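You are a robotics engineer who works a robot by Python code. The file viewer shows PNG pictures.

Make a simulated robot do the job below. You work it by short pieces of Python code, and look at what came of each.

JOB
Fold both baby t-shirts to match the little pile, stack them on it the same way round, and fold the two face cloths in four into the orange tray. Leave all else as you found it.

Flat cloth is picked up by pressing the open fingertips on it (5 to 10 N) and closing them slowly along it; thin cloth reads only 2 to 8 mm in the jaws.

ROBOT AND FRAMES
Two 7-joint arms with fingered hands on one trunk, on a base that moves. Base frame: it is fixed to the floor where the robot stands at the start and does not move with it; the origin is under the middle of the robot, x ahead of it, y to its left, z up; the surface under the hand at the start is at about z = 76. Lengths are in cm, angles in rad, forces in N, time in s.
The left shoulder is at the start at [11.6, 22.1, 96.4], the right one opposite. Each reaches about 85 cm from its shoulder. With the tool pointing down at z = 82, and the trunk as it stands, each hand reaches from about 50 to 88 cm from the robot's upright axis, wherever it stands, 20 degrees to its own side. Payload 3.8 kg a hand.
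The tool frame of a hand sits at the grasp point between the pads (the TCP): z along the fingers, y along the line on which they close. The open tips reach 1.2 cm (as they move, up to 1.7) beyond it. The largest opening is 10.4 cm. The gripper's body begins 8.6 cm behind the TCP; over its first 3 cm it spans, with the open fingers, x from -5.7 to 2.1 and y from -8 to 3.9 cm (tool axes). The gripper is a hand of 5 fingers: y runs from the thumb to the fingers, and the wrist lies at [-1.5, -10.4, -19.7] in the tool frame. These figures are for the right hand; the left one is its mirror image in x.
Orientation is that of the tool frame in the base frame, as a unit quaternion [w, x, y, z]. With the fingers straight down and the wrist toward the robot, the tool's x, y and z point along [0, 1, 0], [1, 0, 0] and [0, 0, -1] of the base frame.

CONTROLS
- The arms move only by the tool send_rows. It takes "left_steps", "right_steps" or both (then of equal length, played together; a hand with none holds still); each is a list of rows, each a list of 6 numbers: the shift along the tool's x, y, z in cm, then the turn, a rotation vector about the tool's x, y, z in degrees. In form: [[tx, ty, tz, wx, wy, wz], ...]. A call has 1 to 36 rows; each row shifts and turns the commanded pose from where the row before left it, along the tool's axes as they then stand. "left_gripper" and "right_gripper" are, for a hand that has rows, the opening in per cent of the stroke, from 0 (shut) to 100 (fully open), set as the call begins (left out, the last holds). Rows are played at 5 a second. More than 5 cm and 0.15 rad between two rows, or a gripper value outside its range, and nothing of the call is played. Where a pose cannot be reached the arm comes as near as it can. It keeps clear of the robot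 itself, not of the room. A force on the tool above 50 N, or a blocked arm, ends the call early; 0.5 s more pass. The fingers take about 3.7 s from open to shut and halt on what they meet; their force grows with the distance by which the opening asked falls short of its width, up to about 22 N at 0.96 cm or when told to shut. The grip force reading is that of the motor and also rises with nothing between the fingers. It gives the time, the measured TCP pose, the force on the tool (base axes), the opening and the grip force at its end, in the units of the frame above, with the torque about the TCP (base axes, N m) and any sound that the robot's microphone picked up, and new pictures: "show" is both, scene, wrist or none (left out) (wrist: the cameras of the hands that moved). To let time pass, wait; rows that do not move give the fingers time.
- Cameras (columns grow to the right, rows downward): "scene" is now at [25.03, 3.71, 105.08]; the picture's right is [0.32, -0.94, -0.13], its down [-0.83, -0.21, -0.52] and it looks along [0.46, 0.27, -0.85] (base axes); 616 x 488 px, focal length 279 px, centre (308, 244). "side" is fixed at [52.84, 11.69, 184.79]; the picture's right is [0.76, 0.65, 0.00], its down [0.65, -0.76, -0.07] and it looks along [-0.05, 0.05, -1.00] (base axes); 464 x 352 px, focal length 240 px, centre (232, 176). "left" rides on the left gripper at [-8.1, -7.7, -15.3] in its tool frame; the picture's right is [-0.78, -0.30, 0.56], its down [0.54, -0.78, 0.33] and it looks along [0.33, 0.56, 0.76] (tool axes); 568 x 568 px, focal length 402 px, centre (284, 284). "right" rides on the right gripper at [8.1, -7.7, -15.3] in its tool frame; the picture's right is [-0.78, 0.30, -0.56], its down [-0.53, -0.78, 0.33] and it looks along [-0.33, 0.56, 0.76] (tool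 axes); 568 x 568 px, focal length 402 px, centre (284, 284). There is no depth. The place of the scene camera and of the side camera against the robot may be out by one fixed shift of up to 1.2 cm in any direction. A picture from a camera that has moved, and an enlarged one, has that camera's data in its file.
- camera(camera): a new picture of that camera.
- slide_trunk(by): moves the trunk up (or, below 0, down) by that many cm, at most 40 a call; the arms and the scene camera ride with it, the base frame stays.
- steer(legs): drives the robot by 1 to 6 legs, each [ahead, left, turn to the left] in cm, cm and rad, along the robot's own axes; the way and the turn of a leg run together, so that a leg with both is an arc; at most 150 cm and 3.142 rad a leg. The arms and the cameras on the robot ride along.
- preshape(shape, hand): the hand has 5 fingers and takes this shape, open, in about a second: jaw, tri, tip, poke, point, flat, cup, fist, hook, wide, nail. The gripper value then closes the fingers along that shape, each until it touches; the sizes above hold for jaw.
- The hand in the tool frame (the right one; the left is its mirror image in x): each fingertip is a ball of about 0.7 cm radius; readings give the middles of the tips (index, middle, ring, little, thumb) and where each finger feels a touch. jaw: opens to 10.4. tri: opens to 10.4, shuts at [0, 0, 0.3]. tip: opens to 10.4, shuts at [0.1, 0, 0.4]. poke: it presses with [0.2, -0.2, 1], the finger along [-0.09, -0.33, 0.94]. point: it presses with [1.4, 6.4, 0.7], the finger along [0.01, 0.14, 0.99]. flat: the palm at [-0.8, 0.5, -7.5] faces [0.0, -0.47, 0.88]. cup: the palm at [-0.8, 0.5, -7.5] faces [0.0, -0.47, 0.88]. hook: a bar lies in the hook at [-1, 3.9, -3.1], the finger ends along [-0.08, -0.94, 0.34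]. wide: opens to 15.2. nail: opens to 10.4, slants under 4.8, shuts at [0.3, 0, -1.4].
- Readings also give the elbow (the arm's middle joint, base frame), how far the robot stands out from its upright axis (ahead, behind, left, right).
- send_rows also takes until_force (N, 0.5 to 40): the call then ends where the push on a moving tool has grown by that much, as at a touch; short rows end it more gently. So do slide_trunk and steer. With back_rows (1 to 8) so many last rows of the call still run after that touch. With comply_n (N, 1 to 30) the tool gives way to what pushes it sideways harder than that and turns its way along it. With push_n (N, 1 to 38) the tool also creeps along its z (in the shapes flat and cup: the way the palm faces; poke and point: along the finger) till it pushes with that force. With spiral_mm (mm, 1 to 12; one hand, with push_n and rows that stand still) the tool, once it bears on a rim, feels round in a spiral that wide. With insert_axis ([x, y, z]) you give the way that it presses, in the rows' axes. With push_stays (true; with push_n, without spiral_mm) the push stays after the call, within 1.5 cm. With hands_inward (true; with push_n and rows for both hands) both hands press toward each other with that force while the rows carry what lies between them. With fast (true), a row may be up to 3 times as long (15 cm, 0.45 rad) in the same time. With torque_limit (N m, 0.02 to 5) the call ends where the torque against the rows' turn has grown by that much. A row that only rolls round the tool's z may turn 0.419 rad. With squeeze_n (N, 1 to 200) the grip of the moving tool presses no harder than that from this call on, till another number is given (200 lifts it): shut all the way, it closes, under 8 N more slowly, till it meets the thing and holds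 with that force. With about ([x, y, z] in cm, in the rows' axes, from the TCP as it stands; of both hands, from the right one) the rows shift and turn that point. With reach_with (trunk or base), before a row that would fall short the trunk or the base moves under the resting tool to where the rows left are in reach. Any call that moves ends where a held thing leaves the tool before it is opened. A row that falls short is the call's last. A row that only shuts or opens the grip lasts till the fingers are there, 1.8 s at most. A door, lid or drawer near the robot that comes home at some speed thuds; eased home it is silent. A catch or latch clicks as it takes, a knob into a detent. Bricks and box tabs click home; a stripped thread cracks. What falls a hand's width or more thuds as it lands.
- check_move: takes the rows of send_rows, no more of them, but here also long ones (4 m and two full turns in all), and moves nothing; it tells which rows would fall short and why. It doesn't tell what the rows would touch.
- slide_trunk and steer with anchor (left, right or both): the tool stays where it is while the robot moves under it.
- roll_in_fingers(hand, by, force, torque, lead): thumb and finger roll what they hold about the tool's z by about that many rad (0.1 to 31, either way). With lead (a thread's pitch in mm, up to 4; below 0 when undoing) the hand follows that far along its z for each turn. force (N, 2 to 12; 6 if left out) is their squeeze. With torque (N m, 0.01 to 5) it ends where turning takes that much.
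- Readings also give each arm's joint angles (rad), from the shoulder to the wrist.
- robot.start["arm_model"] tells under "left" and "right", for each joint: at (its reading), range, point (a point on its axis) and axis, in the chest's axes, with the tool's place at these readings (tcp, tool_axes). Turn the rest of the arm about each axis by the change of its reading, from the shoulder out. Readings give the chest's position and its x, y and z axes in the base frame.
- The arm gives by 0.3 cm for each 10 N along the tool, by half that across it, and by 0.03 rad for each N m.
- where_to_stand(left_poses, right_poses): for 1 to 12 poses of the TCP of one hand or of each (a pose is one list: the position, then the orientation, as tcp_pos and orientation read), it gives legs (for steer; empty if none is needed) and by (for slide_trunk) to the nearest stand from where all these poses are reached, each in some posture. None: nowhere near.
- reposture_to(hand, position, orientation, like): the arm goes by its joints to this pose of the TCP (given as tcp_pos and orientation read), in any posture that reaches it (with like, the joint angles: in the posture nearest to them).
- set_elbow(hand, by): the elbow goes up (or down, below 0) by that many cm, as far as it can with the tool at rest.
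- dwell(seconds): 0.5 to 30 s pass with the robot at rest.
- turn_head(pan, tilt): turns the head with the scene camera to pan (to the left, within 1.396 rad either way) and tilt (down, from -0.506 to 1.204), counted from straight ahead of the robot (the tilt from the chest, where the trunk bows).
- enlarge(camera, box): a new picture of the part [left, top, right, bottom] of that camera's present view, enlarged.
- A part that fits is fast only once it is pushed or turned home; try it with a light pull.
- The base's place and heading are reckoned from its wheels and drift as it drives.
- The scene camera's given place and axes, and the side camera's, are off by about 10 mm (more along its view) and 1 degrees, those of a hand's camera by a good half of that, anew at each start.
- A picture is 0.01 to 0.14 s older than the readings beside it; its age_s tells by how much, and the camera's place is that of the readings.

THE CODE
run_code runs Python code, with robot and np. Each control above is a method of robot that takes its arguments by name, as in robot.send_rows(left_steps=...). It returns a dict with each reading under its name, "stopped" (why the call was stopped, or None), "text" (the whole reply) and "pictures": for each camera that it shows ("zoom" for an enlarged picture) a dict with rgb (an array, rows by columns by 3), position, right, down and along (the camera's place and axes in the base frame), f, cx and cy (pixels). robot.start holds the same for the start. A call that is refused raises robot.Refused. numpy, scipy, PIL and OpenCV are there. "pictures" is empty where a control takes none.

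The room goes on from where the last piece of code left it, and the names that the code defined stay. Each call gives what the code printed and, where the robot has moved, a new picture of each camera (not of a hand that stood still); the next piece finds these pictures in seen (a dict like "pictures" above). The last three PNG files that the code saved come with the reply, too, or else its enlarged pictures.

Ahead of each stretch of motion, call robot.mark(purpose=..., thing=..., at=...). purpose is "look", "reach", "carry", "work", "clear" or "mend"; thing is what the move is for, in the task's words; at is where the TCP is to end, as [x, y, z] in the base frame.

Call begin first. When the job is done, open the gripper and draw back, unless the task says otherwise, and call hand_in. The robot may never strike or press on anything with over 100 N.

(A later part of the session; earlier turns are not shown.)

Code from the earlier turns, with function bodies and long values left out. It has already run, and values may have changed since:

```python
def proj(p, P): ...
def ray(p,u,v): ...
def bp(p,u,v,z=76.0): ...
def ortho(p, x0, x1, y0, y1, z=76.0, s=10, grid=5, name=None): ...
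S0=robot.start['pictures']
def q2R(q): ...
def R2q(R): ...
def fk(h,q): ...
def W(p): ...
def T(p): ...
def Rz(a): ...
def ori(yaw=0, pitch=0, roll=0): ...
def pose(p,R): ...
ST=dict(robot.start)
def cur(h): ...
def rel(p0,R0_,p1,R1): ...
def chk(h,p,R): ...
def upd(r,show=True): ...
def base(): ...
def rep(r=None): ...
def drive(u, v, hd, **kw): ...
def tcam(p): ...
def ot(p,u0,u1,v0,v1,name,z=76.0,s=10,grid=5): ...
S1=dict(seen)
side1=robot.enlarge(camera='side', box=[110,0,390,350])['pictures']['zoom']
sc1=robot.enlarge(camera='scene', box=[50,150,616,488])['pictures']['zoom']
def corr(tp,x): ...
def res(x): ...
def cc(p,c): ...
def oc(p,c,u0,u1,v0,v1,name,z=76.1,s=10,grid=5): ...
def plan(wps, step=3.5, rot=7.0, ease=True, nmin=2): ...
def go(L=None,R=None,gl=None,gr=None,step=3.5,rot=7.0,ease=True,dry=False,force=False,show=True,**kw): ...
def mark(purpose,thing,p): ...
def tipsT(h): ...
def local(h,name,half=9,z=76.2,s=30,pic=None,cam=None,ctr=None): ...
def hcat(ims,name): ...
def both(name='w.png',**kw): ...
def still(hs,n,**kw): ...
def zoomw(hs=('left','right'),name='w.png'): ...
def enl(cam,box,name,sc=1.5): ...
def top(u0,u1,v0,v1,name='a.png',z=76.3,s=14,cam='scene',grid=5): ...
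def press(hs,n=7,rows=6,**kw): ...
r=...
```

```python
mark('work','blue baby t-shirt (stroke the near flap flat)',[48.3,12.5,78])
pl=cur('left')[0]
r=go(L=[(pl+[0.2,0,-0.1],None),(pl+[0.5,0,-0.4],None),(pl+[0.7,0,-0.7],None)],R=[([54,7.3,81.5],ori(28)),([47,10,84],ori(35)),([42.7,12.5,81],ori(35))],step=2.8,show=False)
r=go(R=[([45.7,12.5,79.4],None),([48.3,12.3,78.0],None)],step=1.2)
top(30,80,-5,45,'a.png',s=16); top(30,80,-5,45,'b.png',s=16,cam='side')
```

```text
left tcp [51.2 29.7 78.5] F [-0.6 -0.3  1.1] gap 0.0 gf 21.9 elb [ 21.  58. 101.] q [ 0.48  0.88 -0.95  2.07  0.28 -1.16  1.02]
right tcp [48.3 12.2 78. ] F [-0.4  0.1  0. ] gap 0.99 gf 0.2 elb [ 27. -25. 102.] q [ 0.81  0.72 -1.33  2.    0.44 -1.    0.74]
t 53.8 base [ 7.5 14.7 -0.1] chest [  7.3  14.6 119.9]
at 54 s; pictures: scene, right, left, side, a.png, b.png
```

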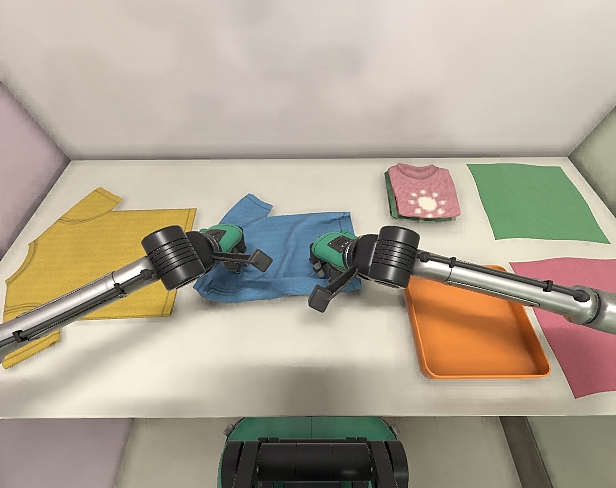

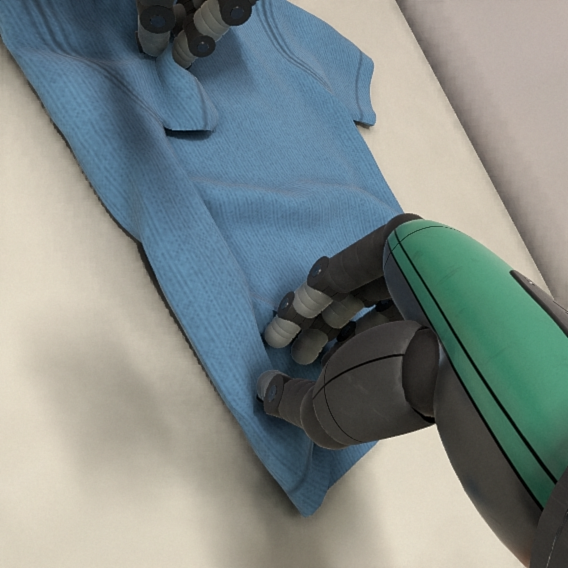

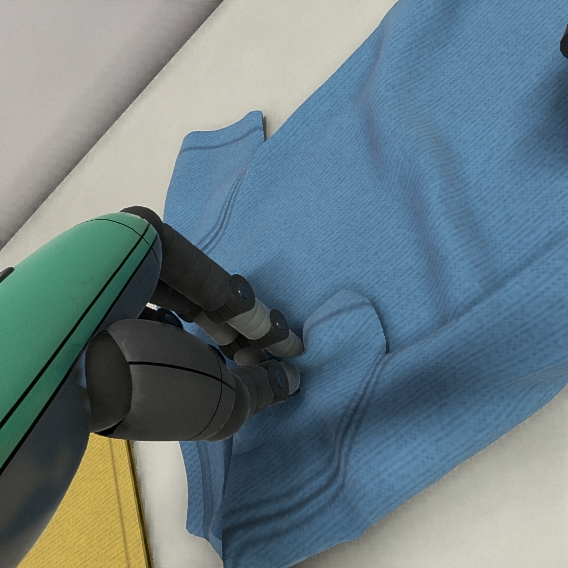

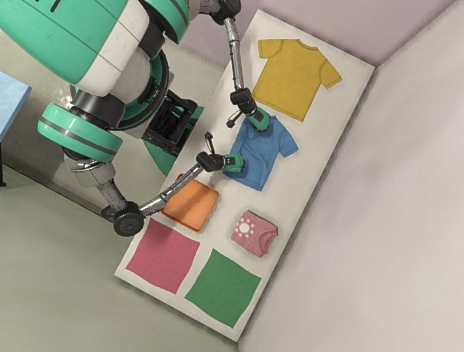

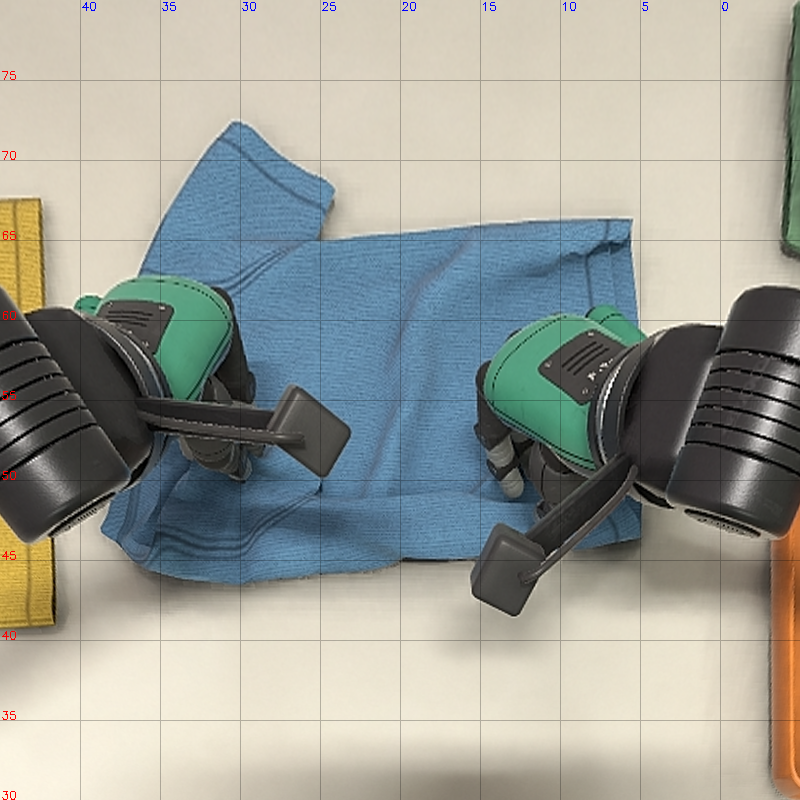

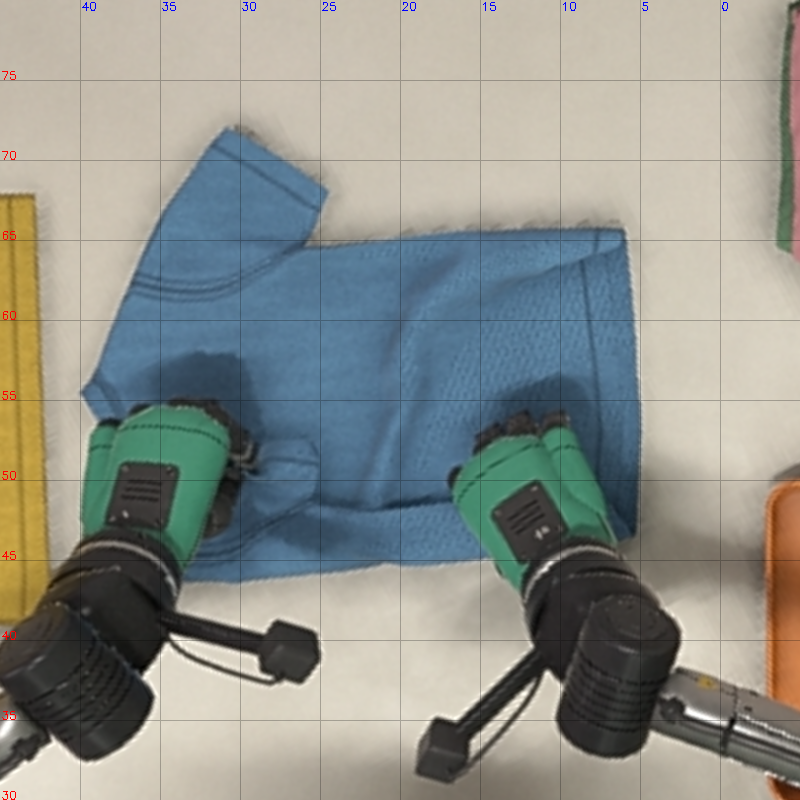

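```python
mark('clear','blue baby t-shirt (let go of the near sleeve)',[53,29.7,79.6])
pl=cur('left')[0]
r=go(L=[(pl+[1.7,0,0.9],None)],gl=30,step=0.45,show=False)
mark('reach','blue baby t-shirt (far sleeve and hem corner)',[70.5,29.6,81])
r=go(L=[([55,29.7,83],None),([64,29.6,84],ori(0)),([70.5,29.6,81],ori(0))],R=[([49,12,82],ori(30)),([58,9.5,83.5],ori(14)),([64.6,7.8,81],ori(4))],gr=30)
top(30,80,-5,45,'a.png',s=16)
def fresh(hs=('left','right')):
    for h in hs: seen[h]=robot.camera(camera=h)['pictures'][h]
fresh(); both()
```

```text
left tcp [70.6 29.5 81.1] F [-0.5  0.1  0.6] gap 3.17 gf 0.1 elb [ 32.  48. 102.] q [ 0.89  0.47 -0.92  1.32  0.47 -1.07  0.7 ]
right tcp [64.6  7.7 81. ] F [-0.  -0.2 -0.1] gap 3.01 gf 0.0 elb [ 33. -19. 103.] q [ 0.96  0.5  -1.18  1.54  0.45 -1.15  0.97]
t 57.4 base [ 7.5 14.7 -0.1] chest [  7.3  14.6 119.9]
at 57 s; pictures: scene, right, left, side, a.png, w.png
```

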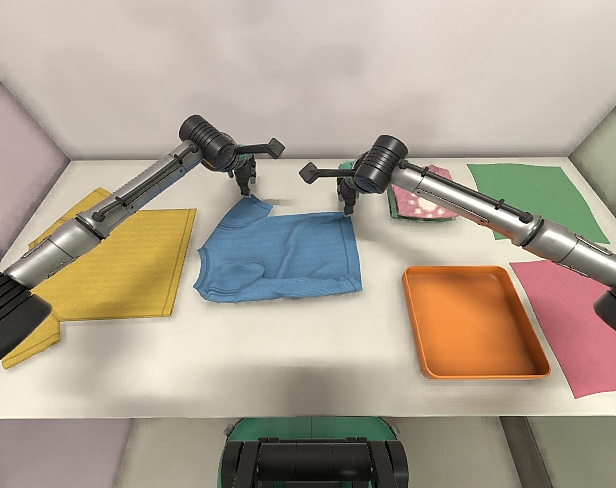

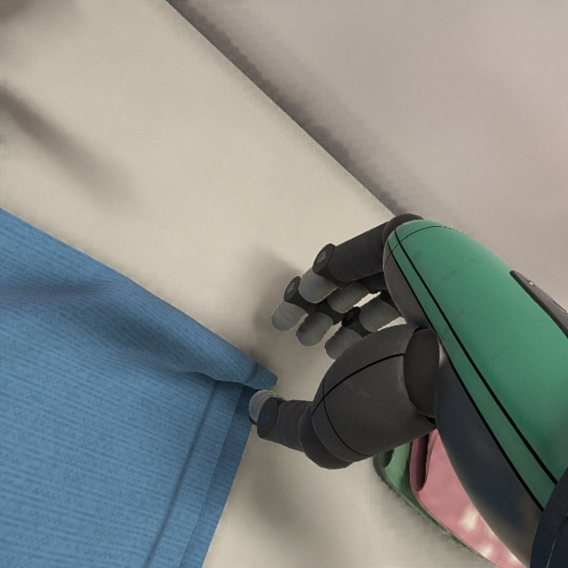

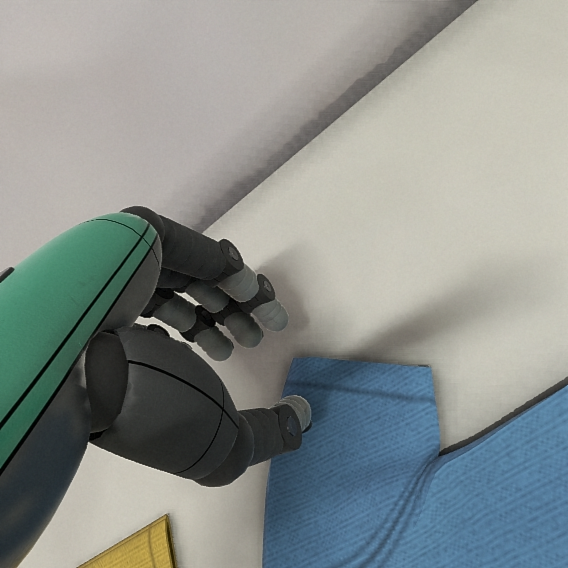

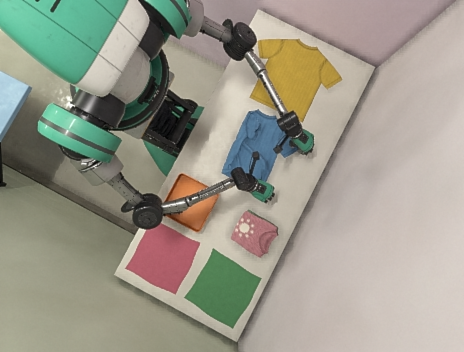

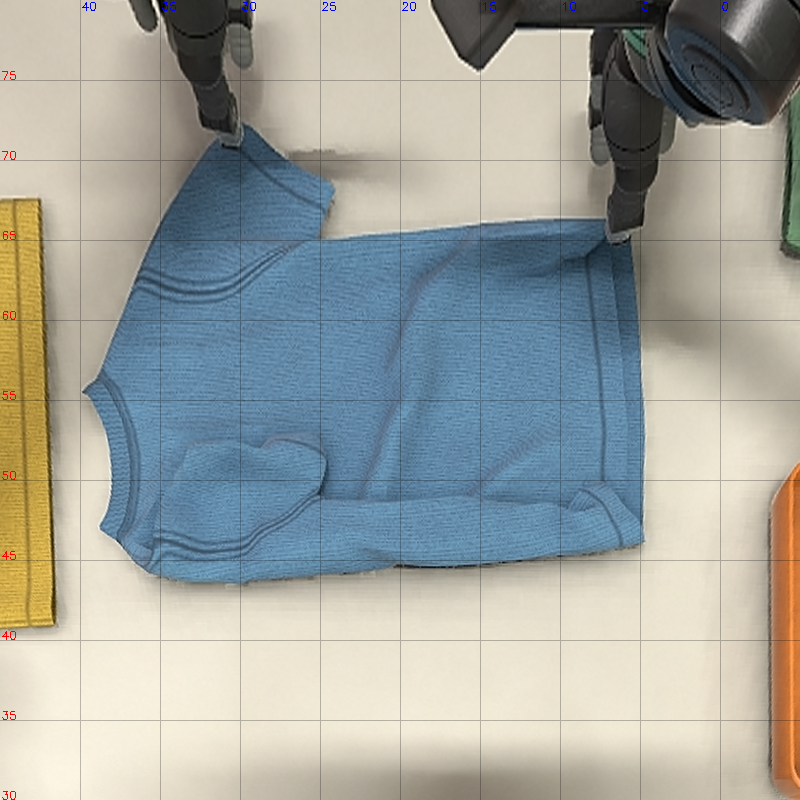

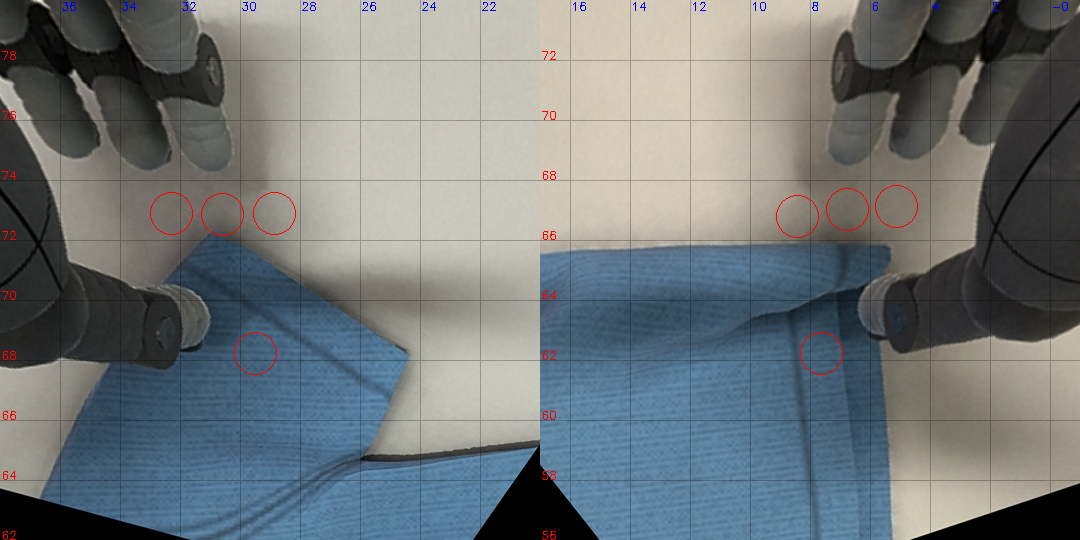

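```python
r=go(L=[([70.0,30.0,77.9],None)],R=[([64.2,8.3,77.8],None)],step=1.6,show=False)
r=press(['left','right'],7,5); rep(r)
r=still(['left','right'],8,push_n=7,left_gripper=0,right_gripper=0,squeeze_n=14); rep(r)
print(ST['left_fingertips'],ST['right_fingertips'])
top(30,80,-5,45,'a.png',s=16); zoomw()
```

```text
left tcp [69.9 30.  77.5] F [-0.9  0.5  7.8] gap 3.02 gf 0.1 elb [ 31.  47. 101.] q [ 0.84  0.46 -0.92  1.26  0.43 -0.99  0.7 ]
right tcp [64.1  8.3 77.4] F [-0.6 -0.6  6.6] gap 3.15 gf 0.2 elb [ 32. -18. 102.] q [ 0.91  0.46 -1.2   1.46  0.39 -1.08  1.  ]
t 60.1 base [ 7.5 14.7 -0.1] chest [  7.1  14.5 119.9]
left tcp [69.9 29.9 77.5] F [-1.8 -0.6  7.3] gap 0.0 gf 14.1 elb [ 31.  47. 101.] q [ 0.84  0.46 -0.92  1.26  0.43 -0.99  0.7 ]
right tcp [64.1  8.4 77.4] F [-0.6  0.4  6.7] gap 0.0 gf 14.3 elb [ 32. -18. 102.] q [ 0.91  0.46 -1.2   1.47  0.39 -1.08  1.  ]
t 63.5 base [ 7.5 14.7 -0.1] chest [  7.1  14.5 119.9]
[[-0.56, 0.54, 0.48], [1.01, 0.44, 0.38], [2.72, -0.15, 0.06], [4.29, 0.15, -1.2], [0.16, -0.98, 0.45]] [[0.8, 0.12, 0.34], [-1.01, 0.22, 0.55], [-2.85, 0.0, 0.03], [-4.21, 0.11, -1.27], [-0.08, -1.05, 0.47]]
at 64 s; pictures: scene, right, left, side, a.png, w.png
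```

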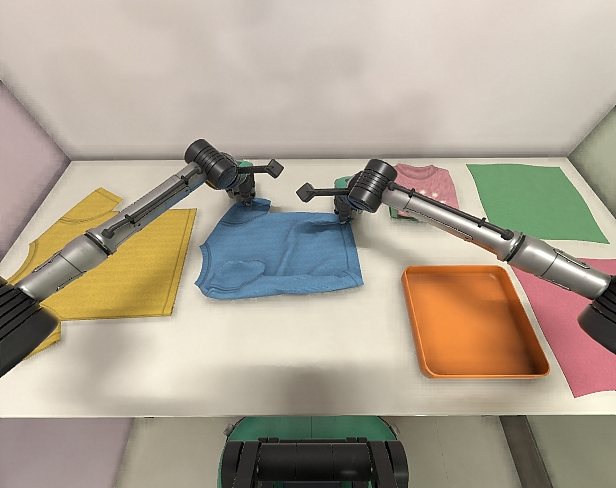

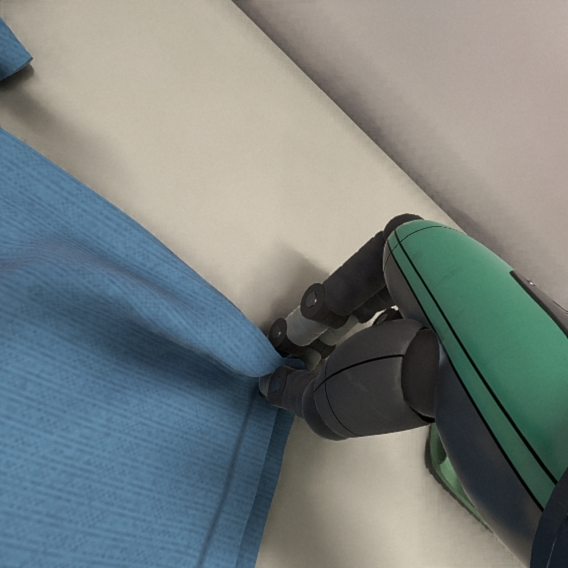

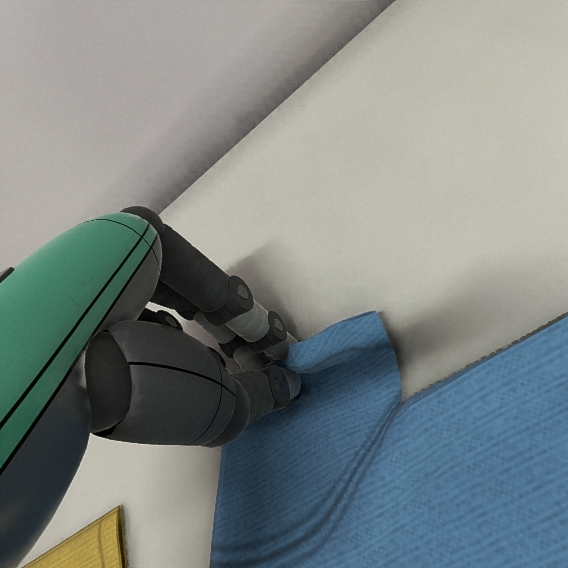

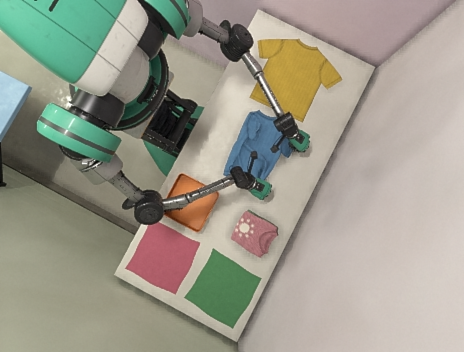

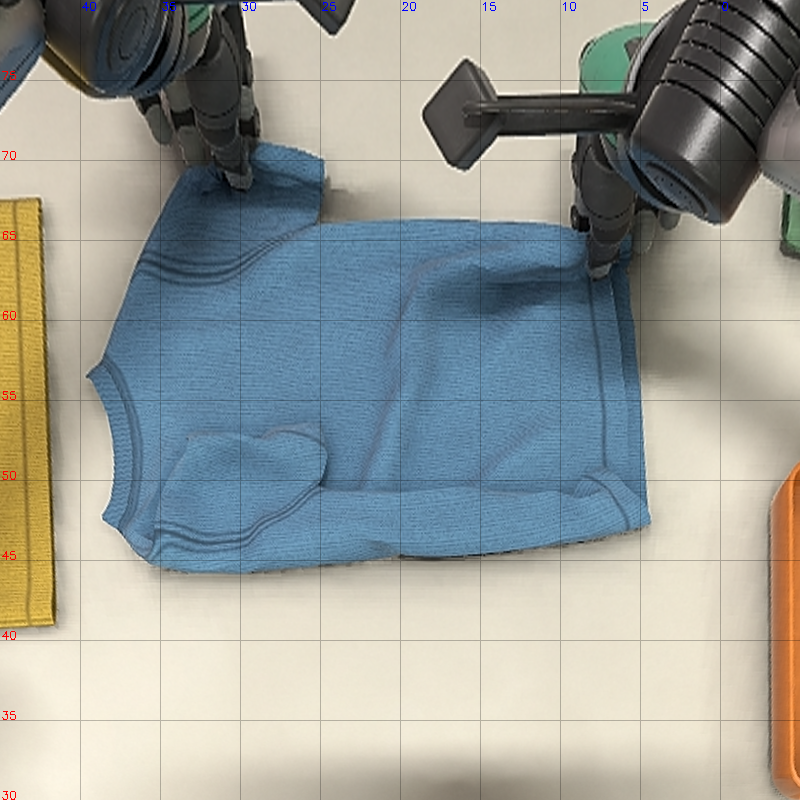

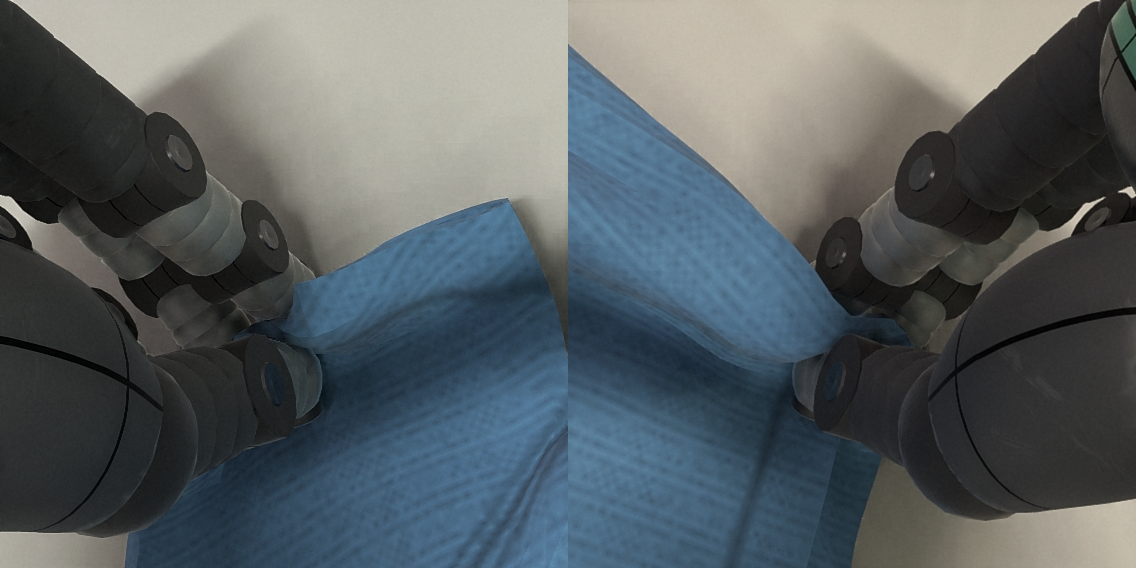

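```python
mark('work','blue baby t-shirt (fold the far side in)',[51.3,28.9,79.6])
r=go(L=[([67.5,29.8,83],ori(0)),([60.5,29.4,86],ori(0,-3)),([54,29,83.5],ori(0,-7)),([51.3,28.9,79.7],ori(0,-10))],
     R=[([63.8,8.4,79.2],ori(4)),([62.2,8.3,80.2],ori(4,-3)),([60.6,8.2,79.8],ori(4,-7)),([59.6,8.2,79.0],ori(4,-10))],step=1.8)
top(30,80,-5,45,'a.png',s=16); top(30,80,-5,45,'b.png',s=16,cam='side')
```

```text
left tcp [51.3 28.9 79.3] F [-0.2 -0.7  0.6] gap 0.0 gf 13.9 elb [ 23.  55. 100.] q [ 0.56  0.77 -0.9   1.99  0.45 -1.36  0.96]
right tcp [59.7  8.1 78.6] F [ 0.2 -0.2 -0.1] gap 0.0 gf 13.8 elb [ 32. -19. 102.] q [ 0.91  0.49 -1.17  1.57  0.55 -1.27  0.93]
t 67.2 base [ 7.5 14.7 -0.1] chest [  7.3  14.6 119.9]
at 67 s; pictures: scene, right, left, side, a.png, b.png
```

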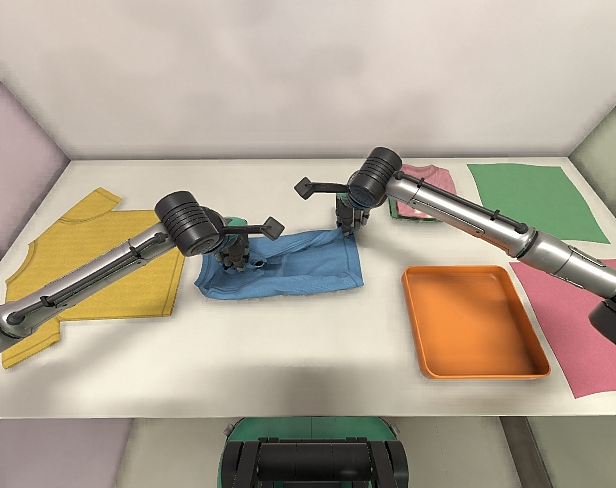

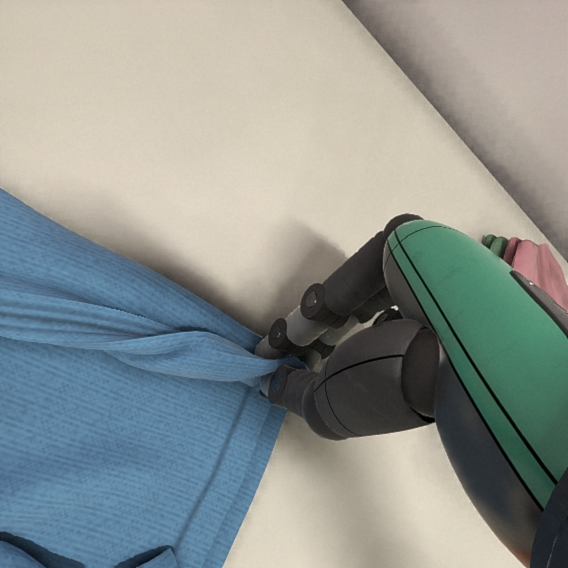

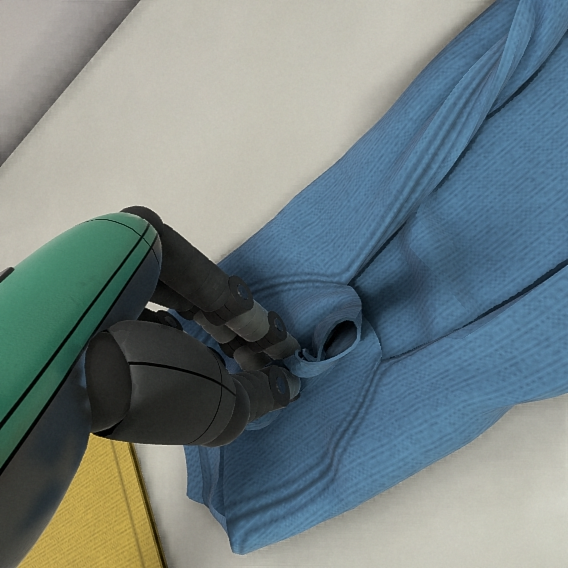

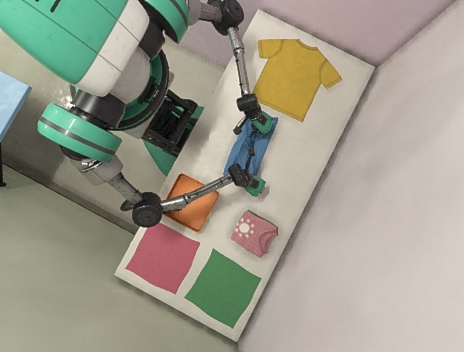

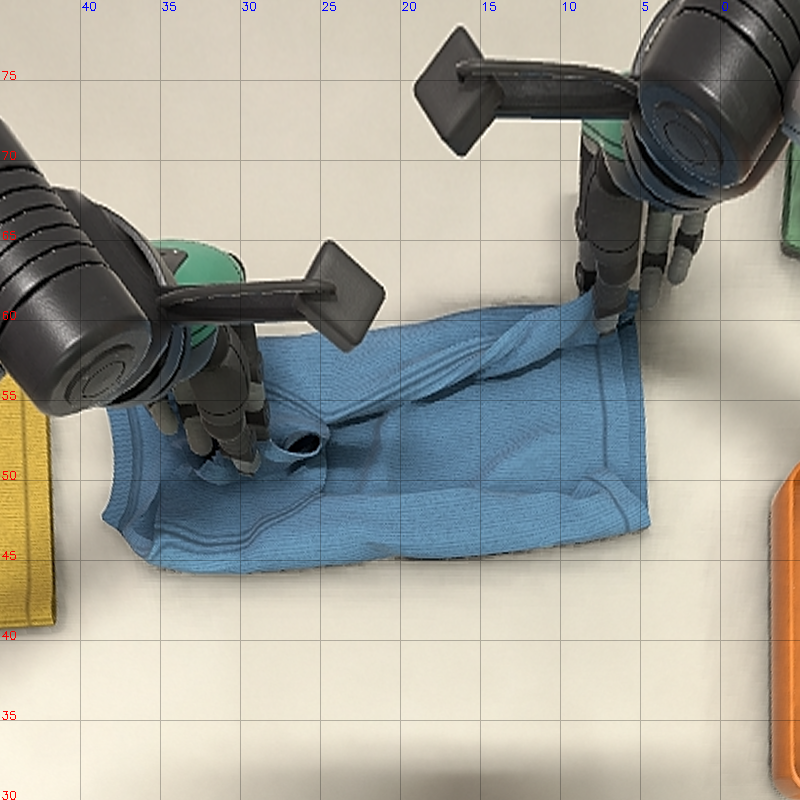

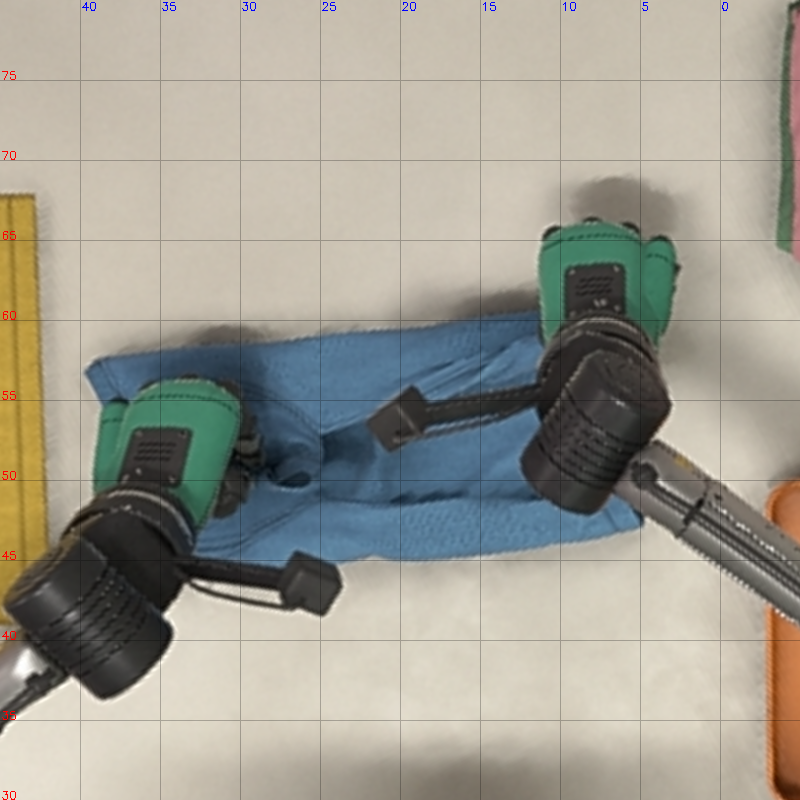

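```python
pl=cur('left')[0]
r=go(L=[(pl+[2.2,0.2,-0.2],None)],step=0.8)
top(30,80,-5,45,'b.png',s=16,cam='side')
```

```text
left tcp [53.6 29.1 79.1] F [-0.8 -0.2  0.5] gap 0.0 gf 13.6 elb [ 24.  54. 100.] q [ 0.6   0.73 -0.9   1.91  0.47 -1.34  0.91]
right tcp [59.7  8.1 78.6] F [ 0.3 -0.3 -0.1] gap 0.0 gf 13.7 elb [ 32. -19. 102.] q [ 0.91  0.49 -1.17  1.57  0.55 -1.27  0.93]
t 68.5 base [ 7.5 14.7 -0.1] chest [  7.3  14.6 119.9]
at 69 s; pictures: scene, left, side, b.png
```

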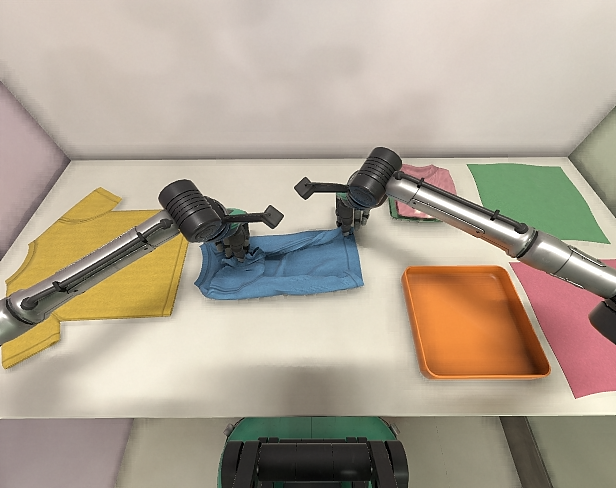

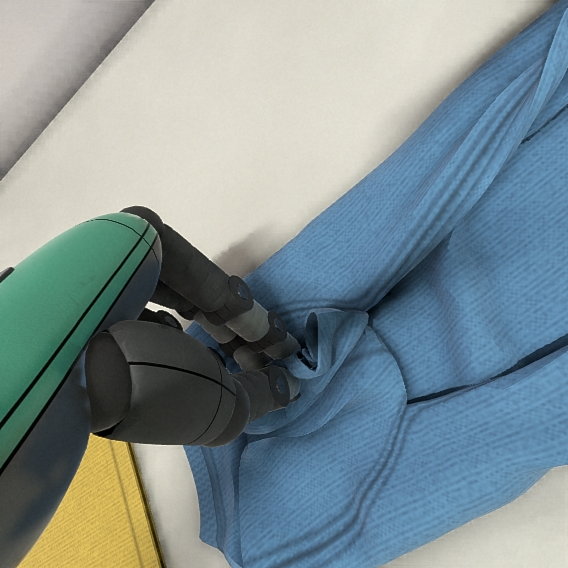

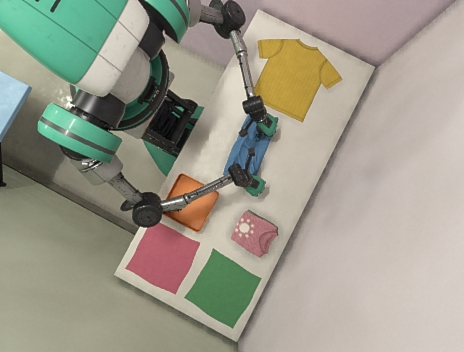

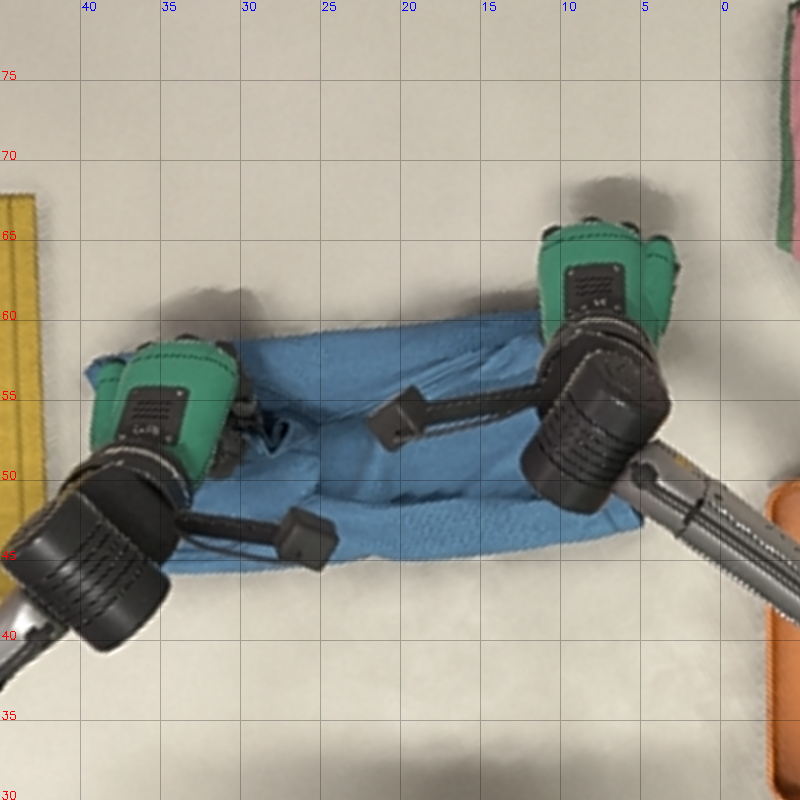

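```python
def rows_for(wps,step=3.5,rot=7.0,ease=True): return plan(wps,step,rot,ease)[0]
def release_sweep(wps,g=20,wait=3,step=1.2):
    rows=rows_for(wps,step)
    rows={k:[[0,0,0,0,0,0]]*wait+v for k,v in rows.items()}
    c=robot.check_move(**rows)['text']
    if not c.startswith('every'): print(c); return
    return upd(robot.send_rows(**rows,**{h+'_gripper':g for h in wps}))
mark('clear','blue baby t-shirt (let go, brush the far flap flat)',[47,29,85])
r=release_sweep({'left':[([51,29,79.2],None),([48.5,28.9,79.4],None),([47.5,29,82],None),([47,29,85],None)],
                 'right':[([57.5,8.1,78.3],None),([55.6,8.1,78.3],None),([54.8,8.1,81],None),([54.5,8.1,84],None)]},step=1.4)
top(30,80,-5,45,'a.png',s=16); top(30,80,-5,45,'b.png',s=16,cam='side')
```

```text
left tcp [47.  28.9 85. ] F [-0.7 -0.2  0.3] gap 2.21 gf 0.0 elb [ 22.  58. 102.] q [ 0.55  0.87 -0.85  2.24  0.51 -1.52  1.03]
right tcp [54.5  8.1 84. ] F [ 0.2 -0.3 -0.4] gap 2.12 gf 0.1 elb [ 31. -22. 103.] q [ 0.9   0.6  -1.14  1.88  0.57 -1.45  1.03]
t 72.2 base [ 7.5 14.7 -0.1] chest [  7.2  14.6 119.9]
at 72 s; pictures: scene, right, left, side, a.png, b.png
```

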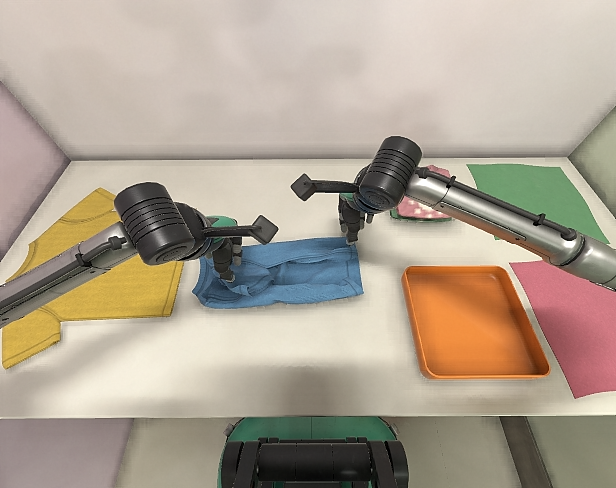

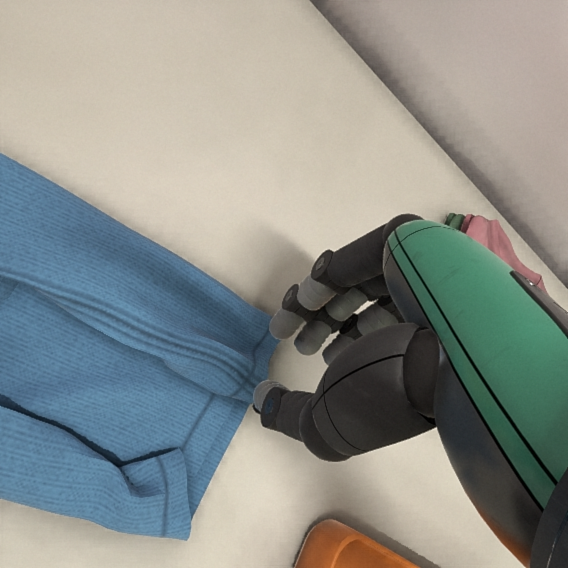

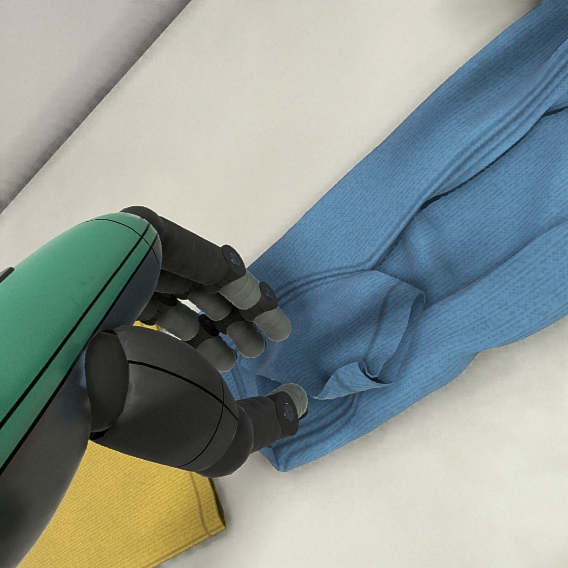

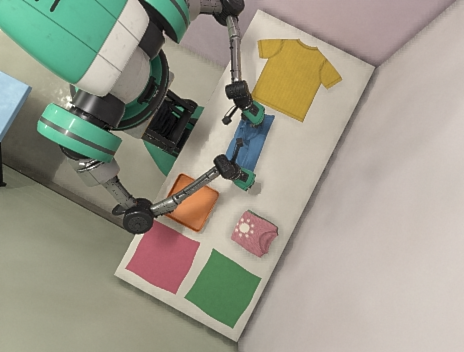

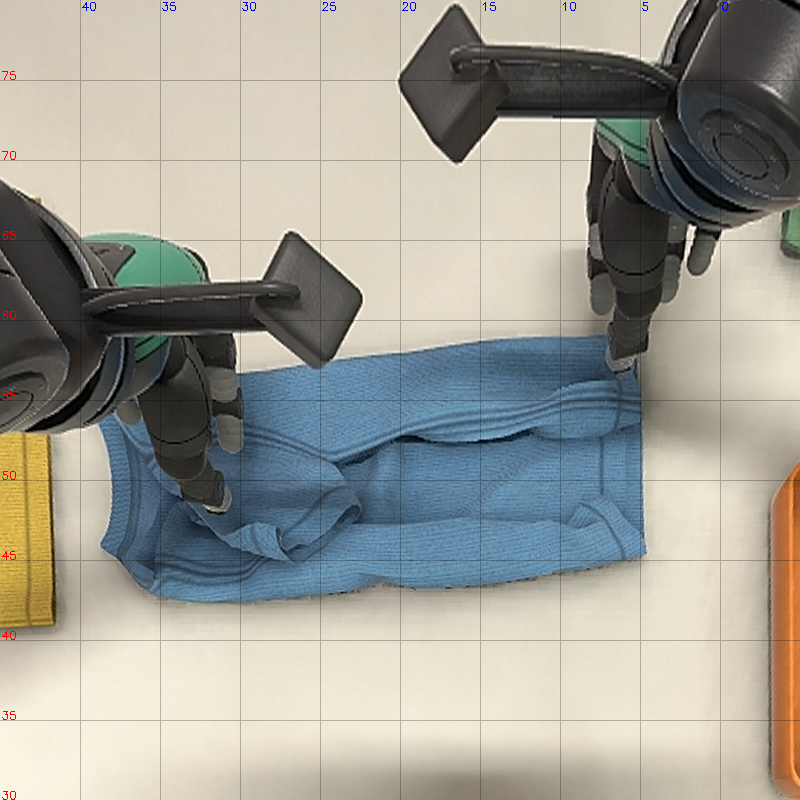

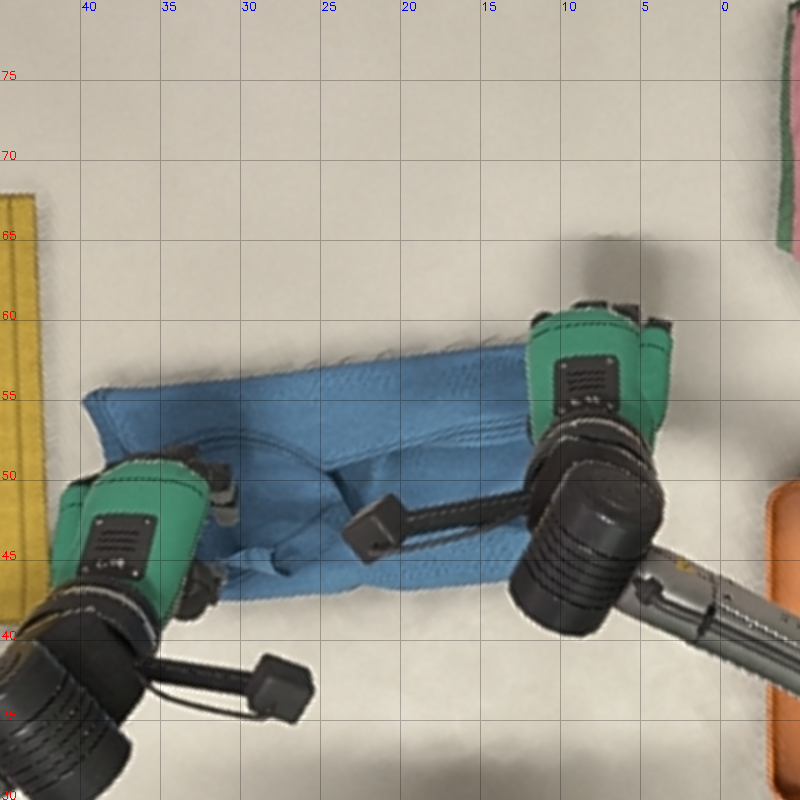

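```python
Lw=[([52,35,86],ori(-40,-4)),([55,39,85],ori(-80,0)),([54.6,38,81.5],ori(-84,0))]
Rw=[([49,14,86],ori(40,-4)),([44.5,28,86],ori(80,0)),([44.2,36,81.5],ori(94,0))]
go(L=Lw,R=Rw,dry=True)
# pile by triangulation
def tri(views):
    A=np.zeros((3,3));b=np.zeros(3)
    for p,(u,v) in views:
        d=ray(p,u,v); d/=np.linalg.norm(d); M=np.eye(3)-np.outer(d,d); A+=M; b+=M@p['position']
    return np.linalg.solve(A,b)
def px(p,a,b): return proj(tcam(p),np.array([92-b/9,90-a/9,76.]))
V={'side':(side1,'side'),'sc1':(sc1,'scene'),'sc0':(S0['scene'],'scene'),'r1':(S1['right'],'right'),'r0':(S0['right'],'right')}
pts={'neckL':dict(side=(873,98),sc1=(919,86),sc0=(901,38),r1=(891,89),r0=(877,79)),
     'neckR':dict(side=(958,103),sc1=(1003,91),sc0=(990,48),r1=(971,95),r0=(960,85)),
     'shR':dict(side=(987,120),sc1=(1038,110),sc0=(1029,64),r1=(1004,114),r0=(992,105)),
     'shL':dict(side=(848,115),sc1=(888,108),sc0=(870,55),r1=(862,107),r0=(849,98)),
     'sun':dict(side=(911,230),sc1=(960,218),sc0=(943,182),r1=(927,223),r0=(912,216)),
     'nearR':dict(side=(976,259),sc1=(1023,254),sc0=(1015,228),r0=(979,248)),
     'nearL':dict(sc1=(889,255),sc0=(868,226),r1=(862,252))}
for n,d in pts.items(): print(n,tri([(cc(V[k][0],V[k][1]),px(V[k][0],*ab)) for k,ab in d.items()]).round(1))
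```

```text
CHECK 16 ok
neckL [80.4 -7.6 79.1]
neckR [ 80.  -16.3  78.9]
shR [ 78.  -19.6  79. ]
shL [78.6 -4.7 79. ]
sun [ 66.2 -11.4  79.5]
nearR [ 63.3 -18.4  78.6]
nearL [63.2 -4.7 78.8]
at 72 s; pictures: scene, side
```

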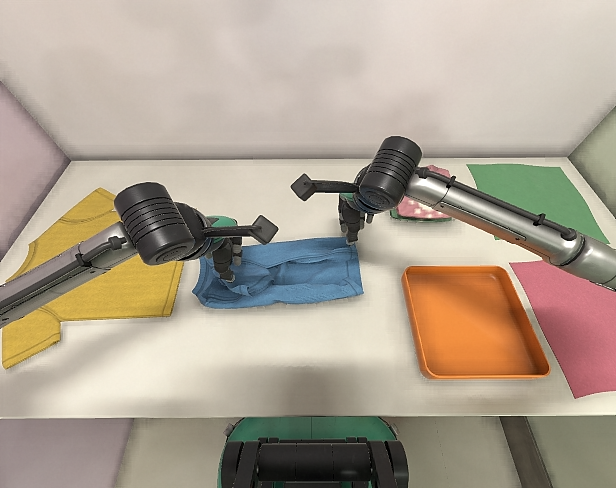

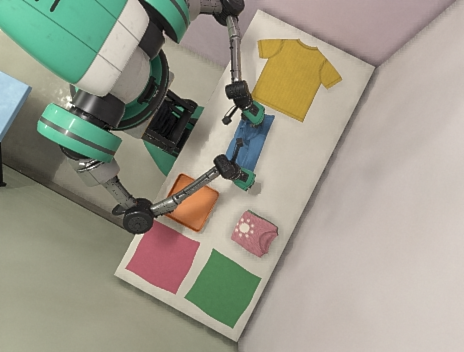

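```python
mark('reach','blue baby t-shirt (shoulders)',[54.6,38,81.5])
r=go(L=Lw,R=Rw,gl=26,gr=26)
fresh(); both(z=76.5)
```

```text
left tcp [54.6 38.  81.5] F [-0.3 -0.   0.4] gap 2.81 gf 0.0 elb [ 24.  59. 105.] q [ 0.71  0.93 -0.79  1.52  1.66 -1.22 -1.2 ]
right tcp [44.1 36.1 81.4] F [ 0.  -0.3 -0.2] gap 2.65 gf 0.0 elb [ 35.  -5. 103.] q [ 1.03  0.02 -1.4   1.37  1.18 -0.98 -0.43]
t 76.2 base [ 7.5 14.7 -0.1] chest [  7.3  14.6 119.9]
at 76 s; pictures: scene, right, left, side, w.png
```

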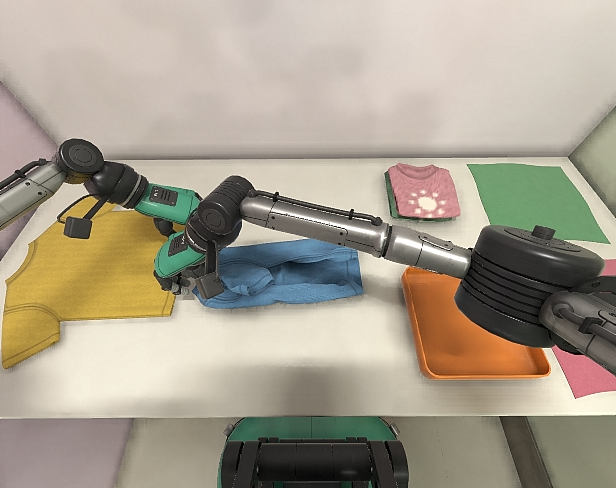

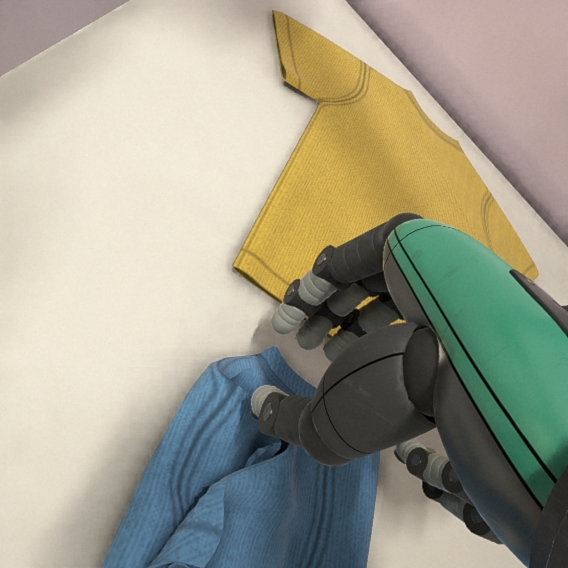

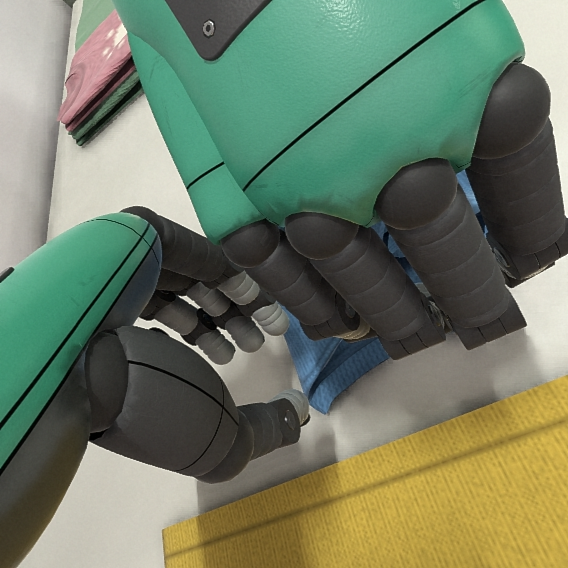

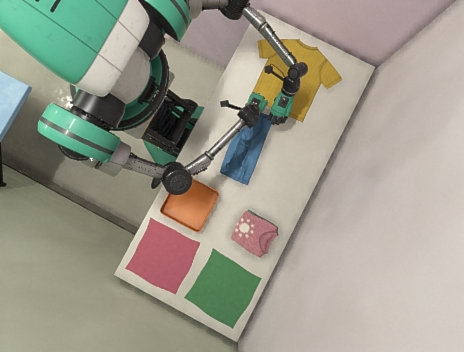

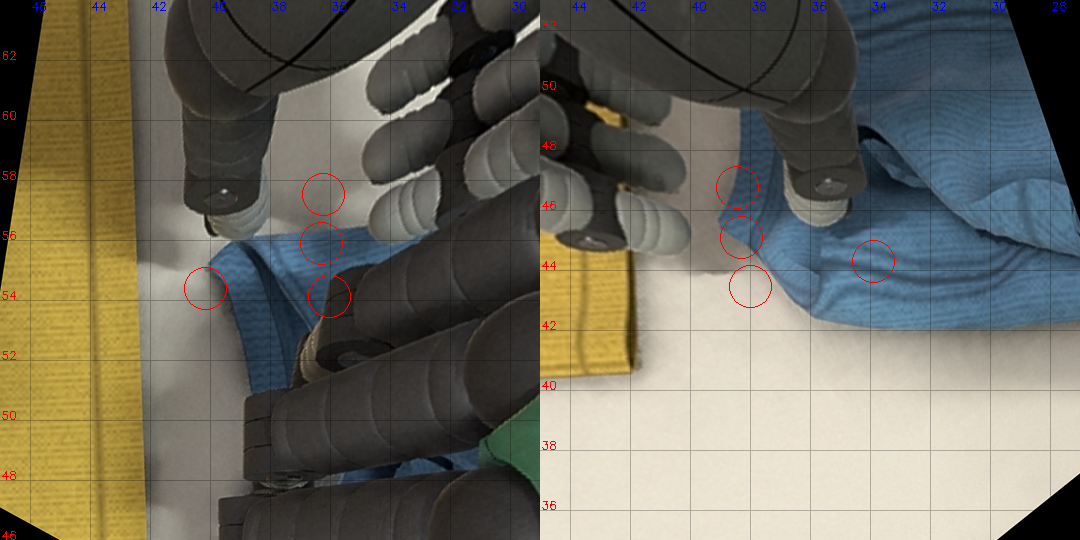

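```python
r=go(L=[([54.1,38.3,78.1],None)],R=[([44.2,36.8,78.2],None)],step=1.6,show=False)
r=press(['left','right'],7,6); rep(r)
r=still(['left','right'],8,push_n=7,left_gripper=0,right_gripper=0,squeeze_n=14); rep(r)
print(ST['left_fingertips'],ST['right_fingertips'])
zoomw()
```

```text
left tcp [54.1 38.2 77.6] F [-0.8 -0.1  6.6] gap 2.75 gf 0.0 elb [ 24.  58. 104.] q [ 0.66  0.89 -0.8   1.45  1.65 -1.17 -1.28]
right tcp [44.2 36.8 77.6] F [ 0.6 -1.   7.9] gap 2.74 gf 0.0 elb [ 34.  -4. 102.] q [ 0.98 -0.04 -1.41  1.24  1.17 -0.92 -0.5 ]
t 79.2 base [ 7.5 14.7 -0.1] chest [  7.1  14.5 119.9]
left tcp [54.1 38.2 77.7] F [ 0.1 -0.7  6.8] gap 0.0 gf 14.1 elb [ 24.  58. 104.] q [ 0.66  0.9  -0.8   1.46  1.65 -1.17 -1.27]
right tcp [44.1 36.8 77.6] F [-0.6 -1.4  7.2] gap 0.0 gf 14.1 elb [ 34.  -4. 102.] q [ 0.98 -0.03 -1.41  1.24  1.17 -0.92 -0.5 ]
t 82.8 base [ 7.5 14.7 -0.1] chest [  7.1  14.5 119.9]
[[-0.59, 0.3, 0.4], [1.03, 0.3, 0.52], [2.65, -0.08, 0.11], [4.26, 0.12, -1.17], [0.06, -0.37, 0.25]] [[0.73, 0.13, 0.27], [-1.17, 0.15, 0.43], [-2.82, 0.04, 0.06], [-4.21, 0.23, -1.19], [-0.21, -0.42, 0.34]]
at 83 s; pictures: scene, right, left, side, w.png
```

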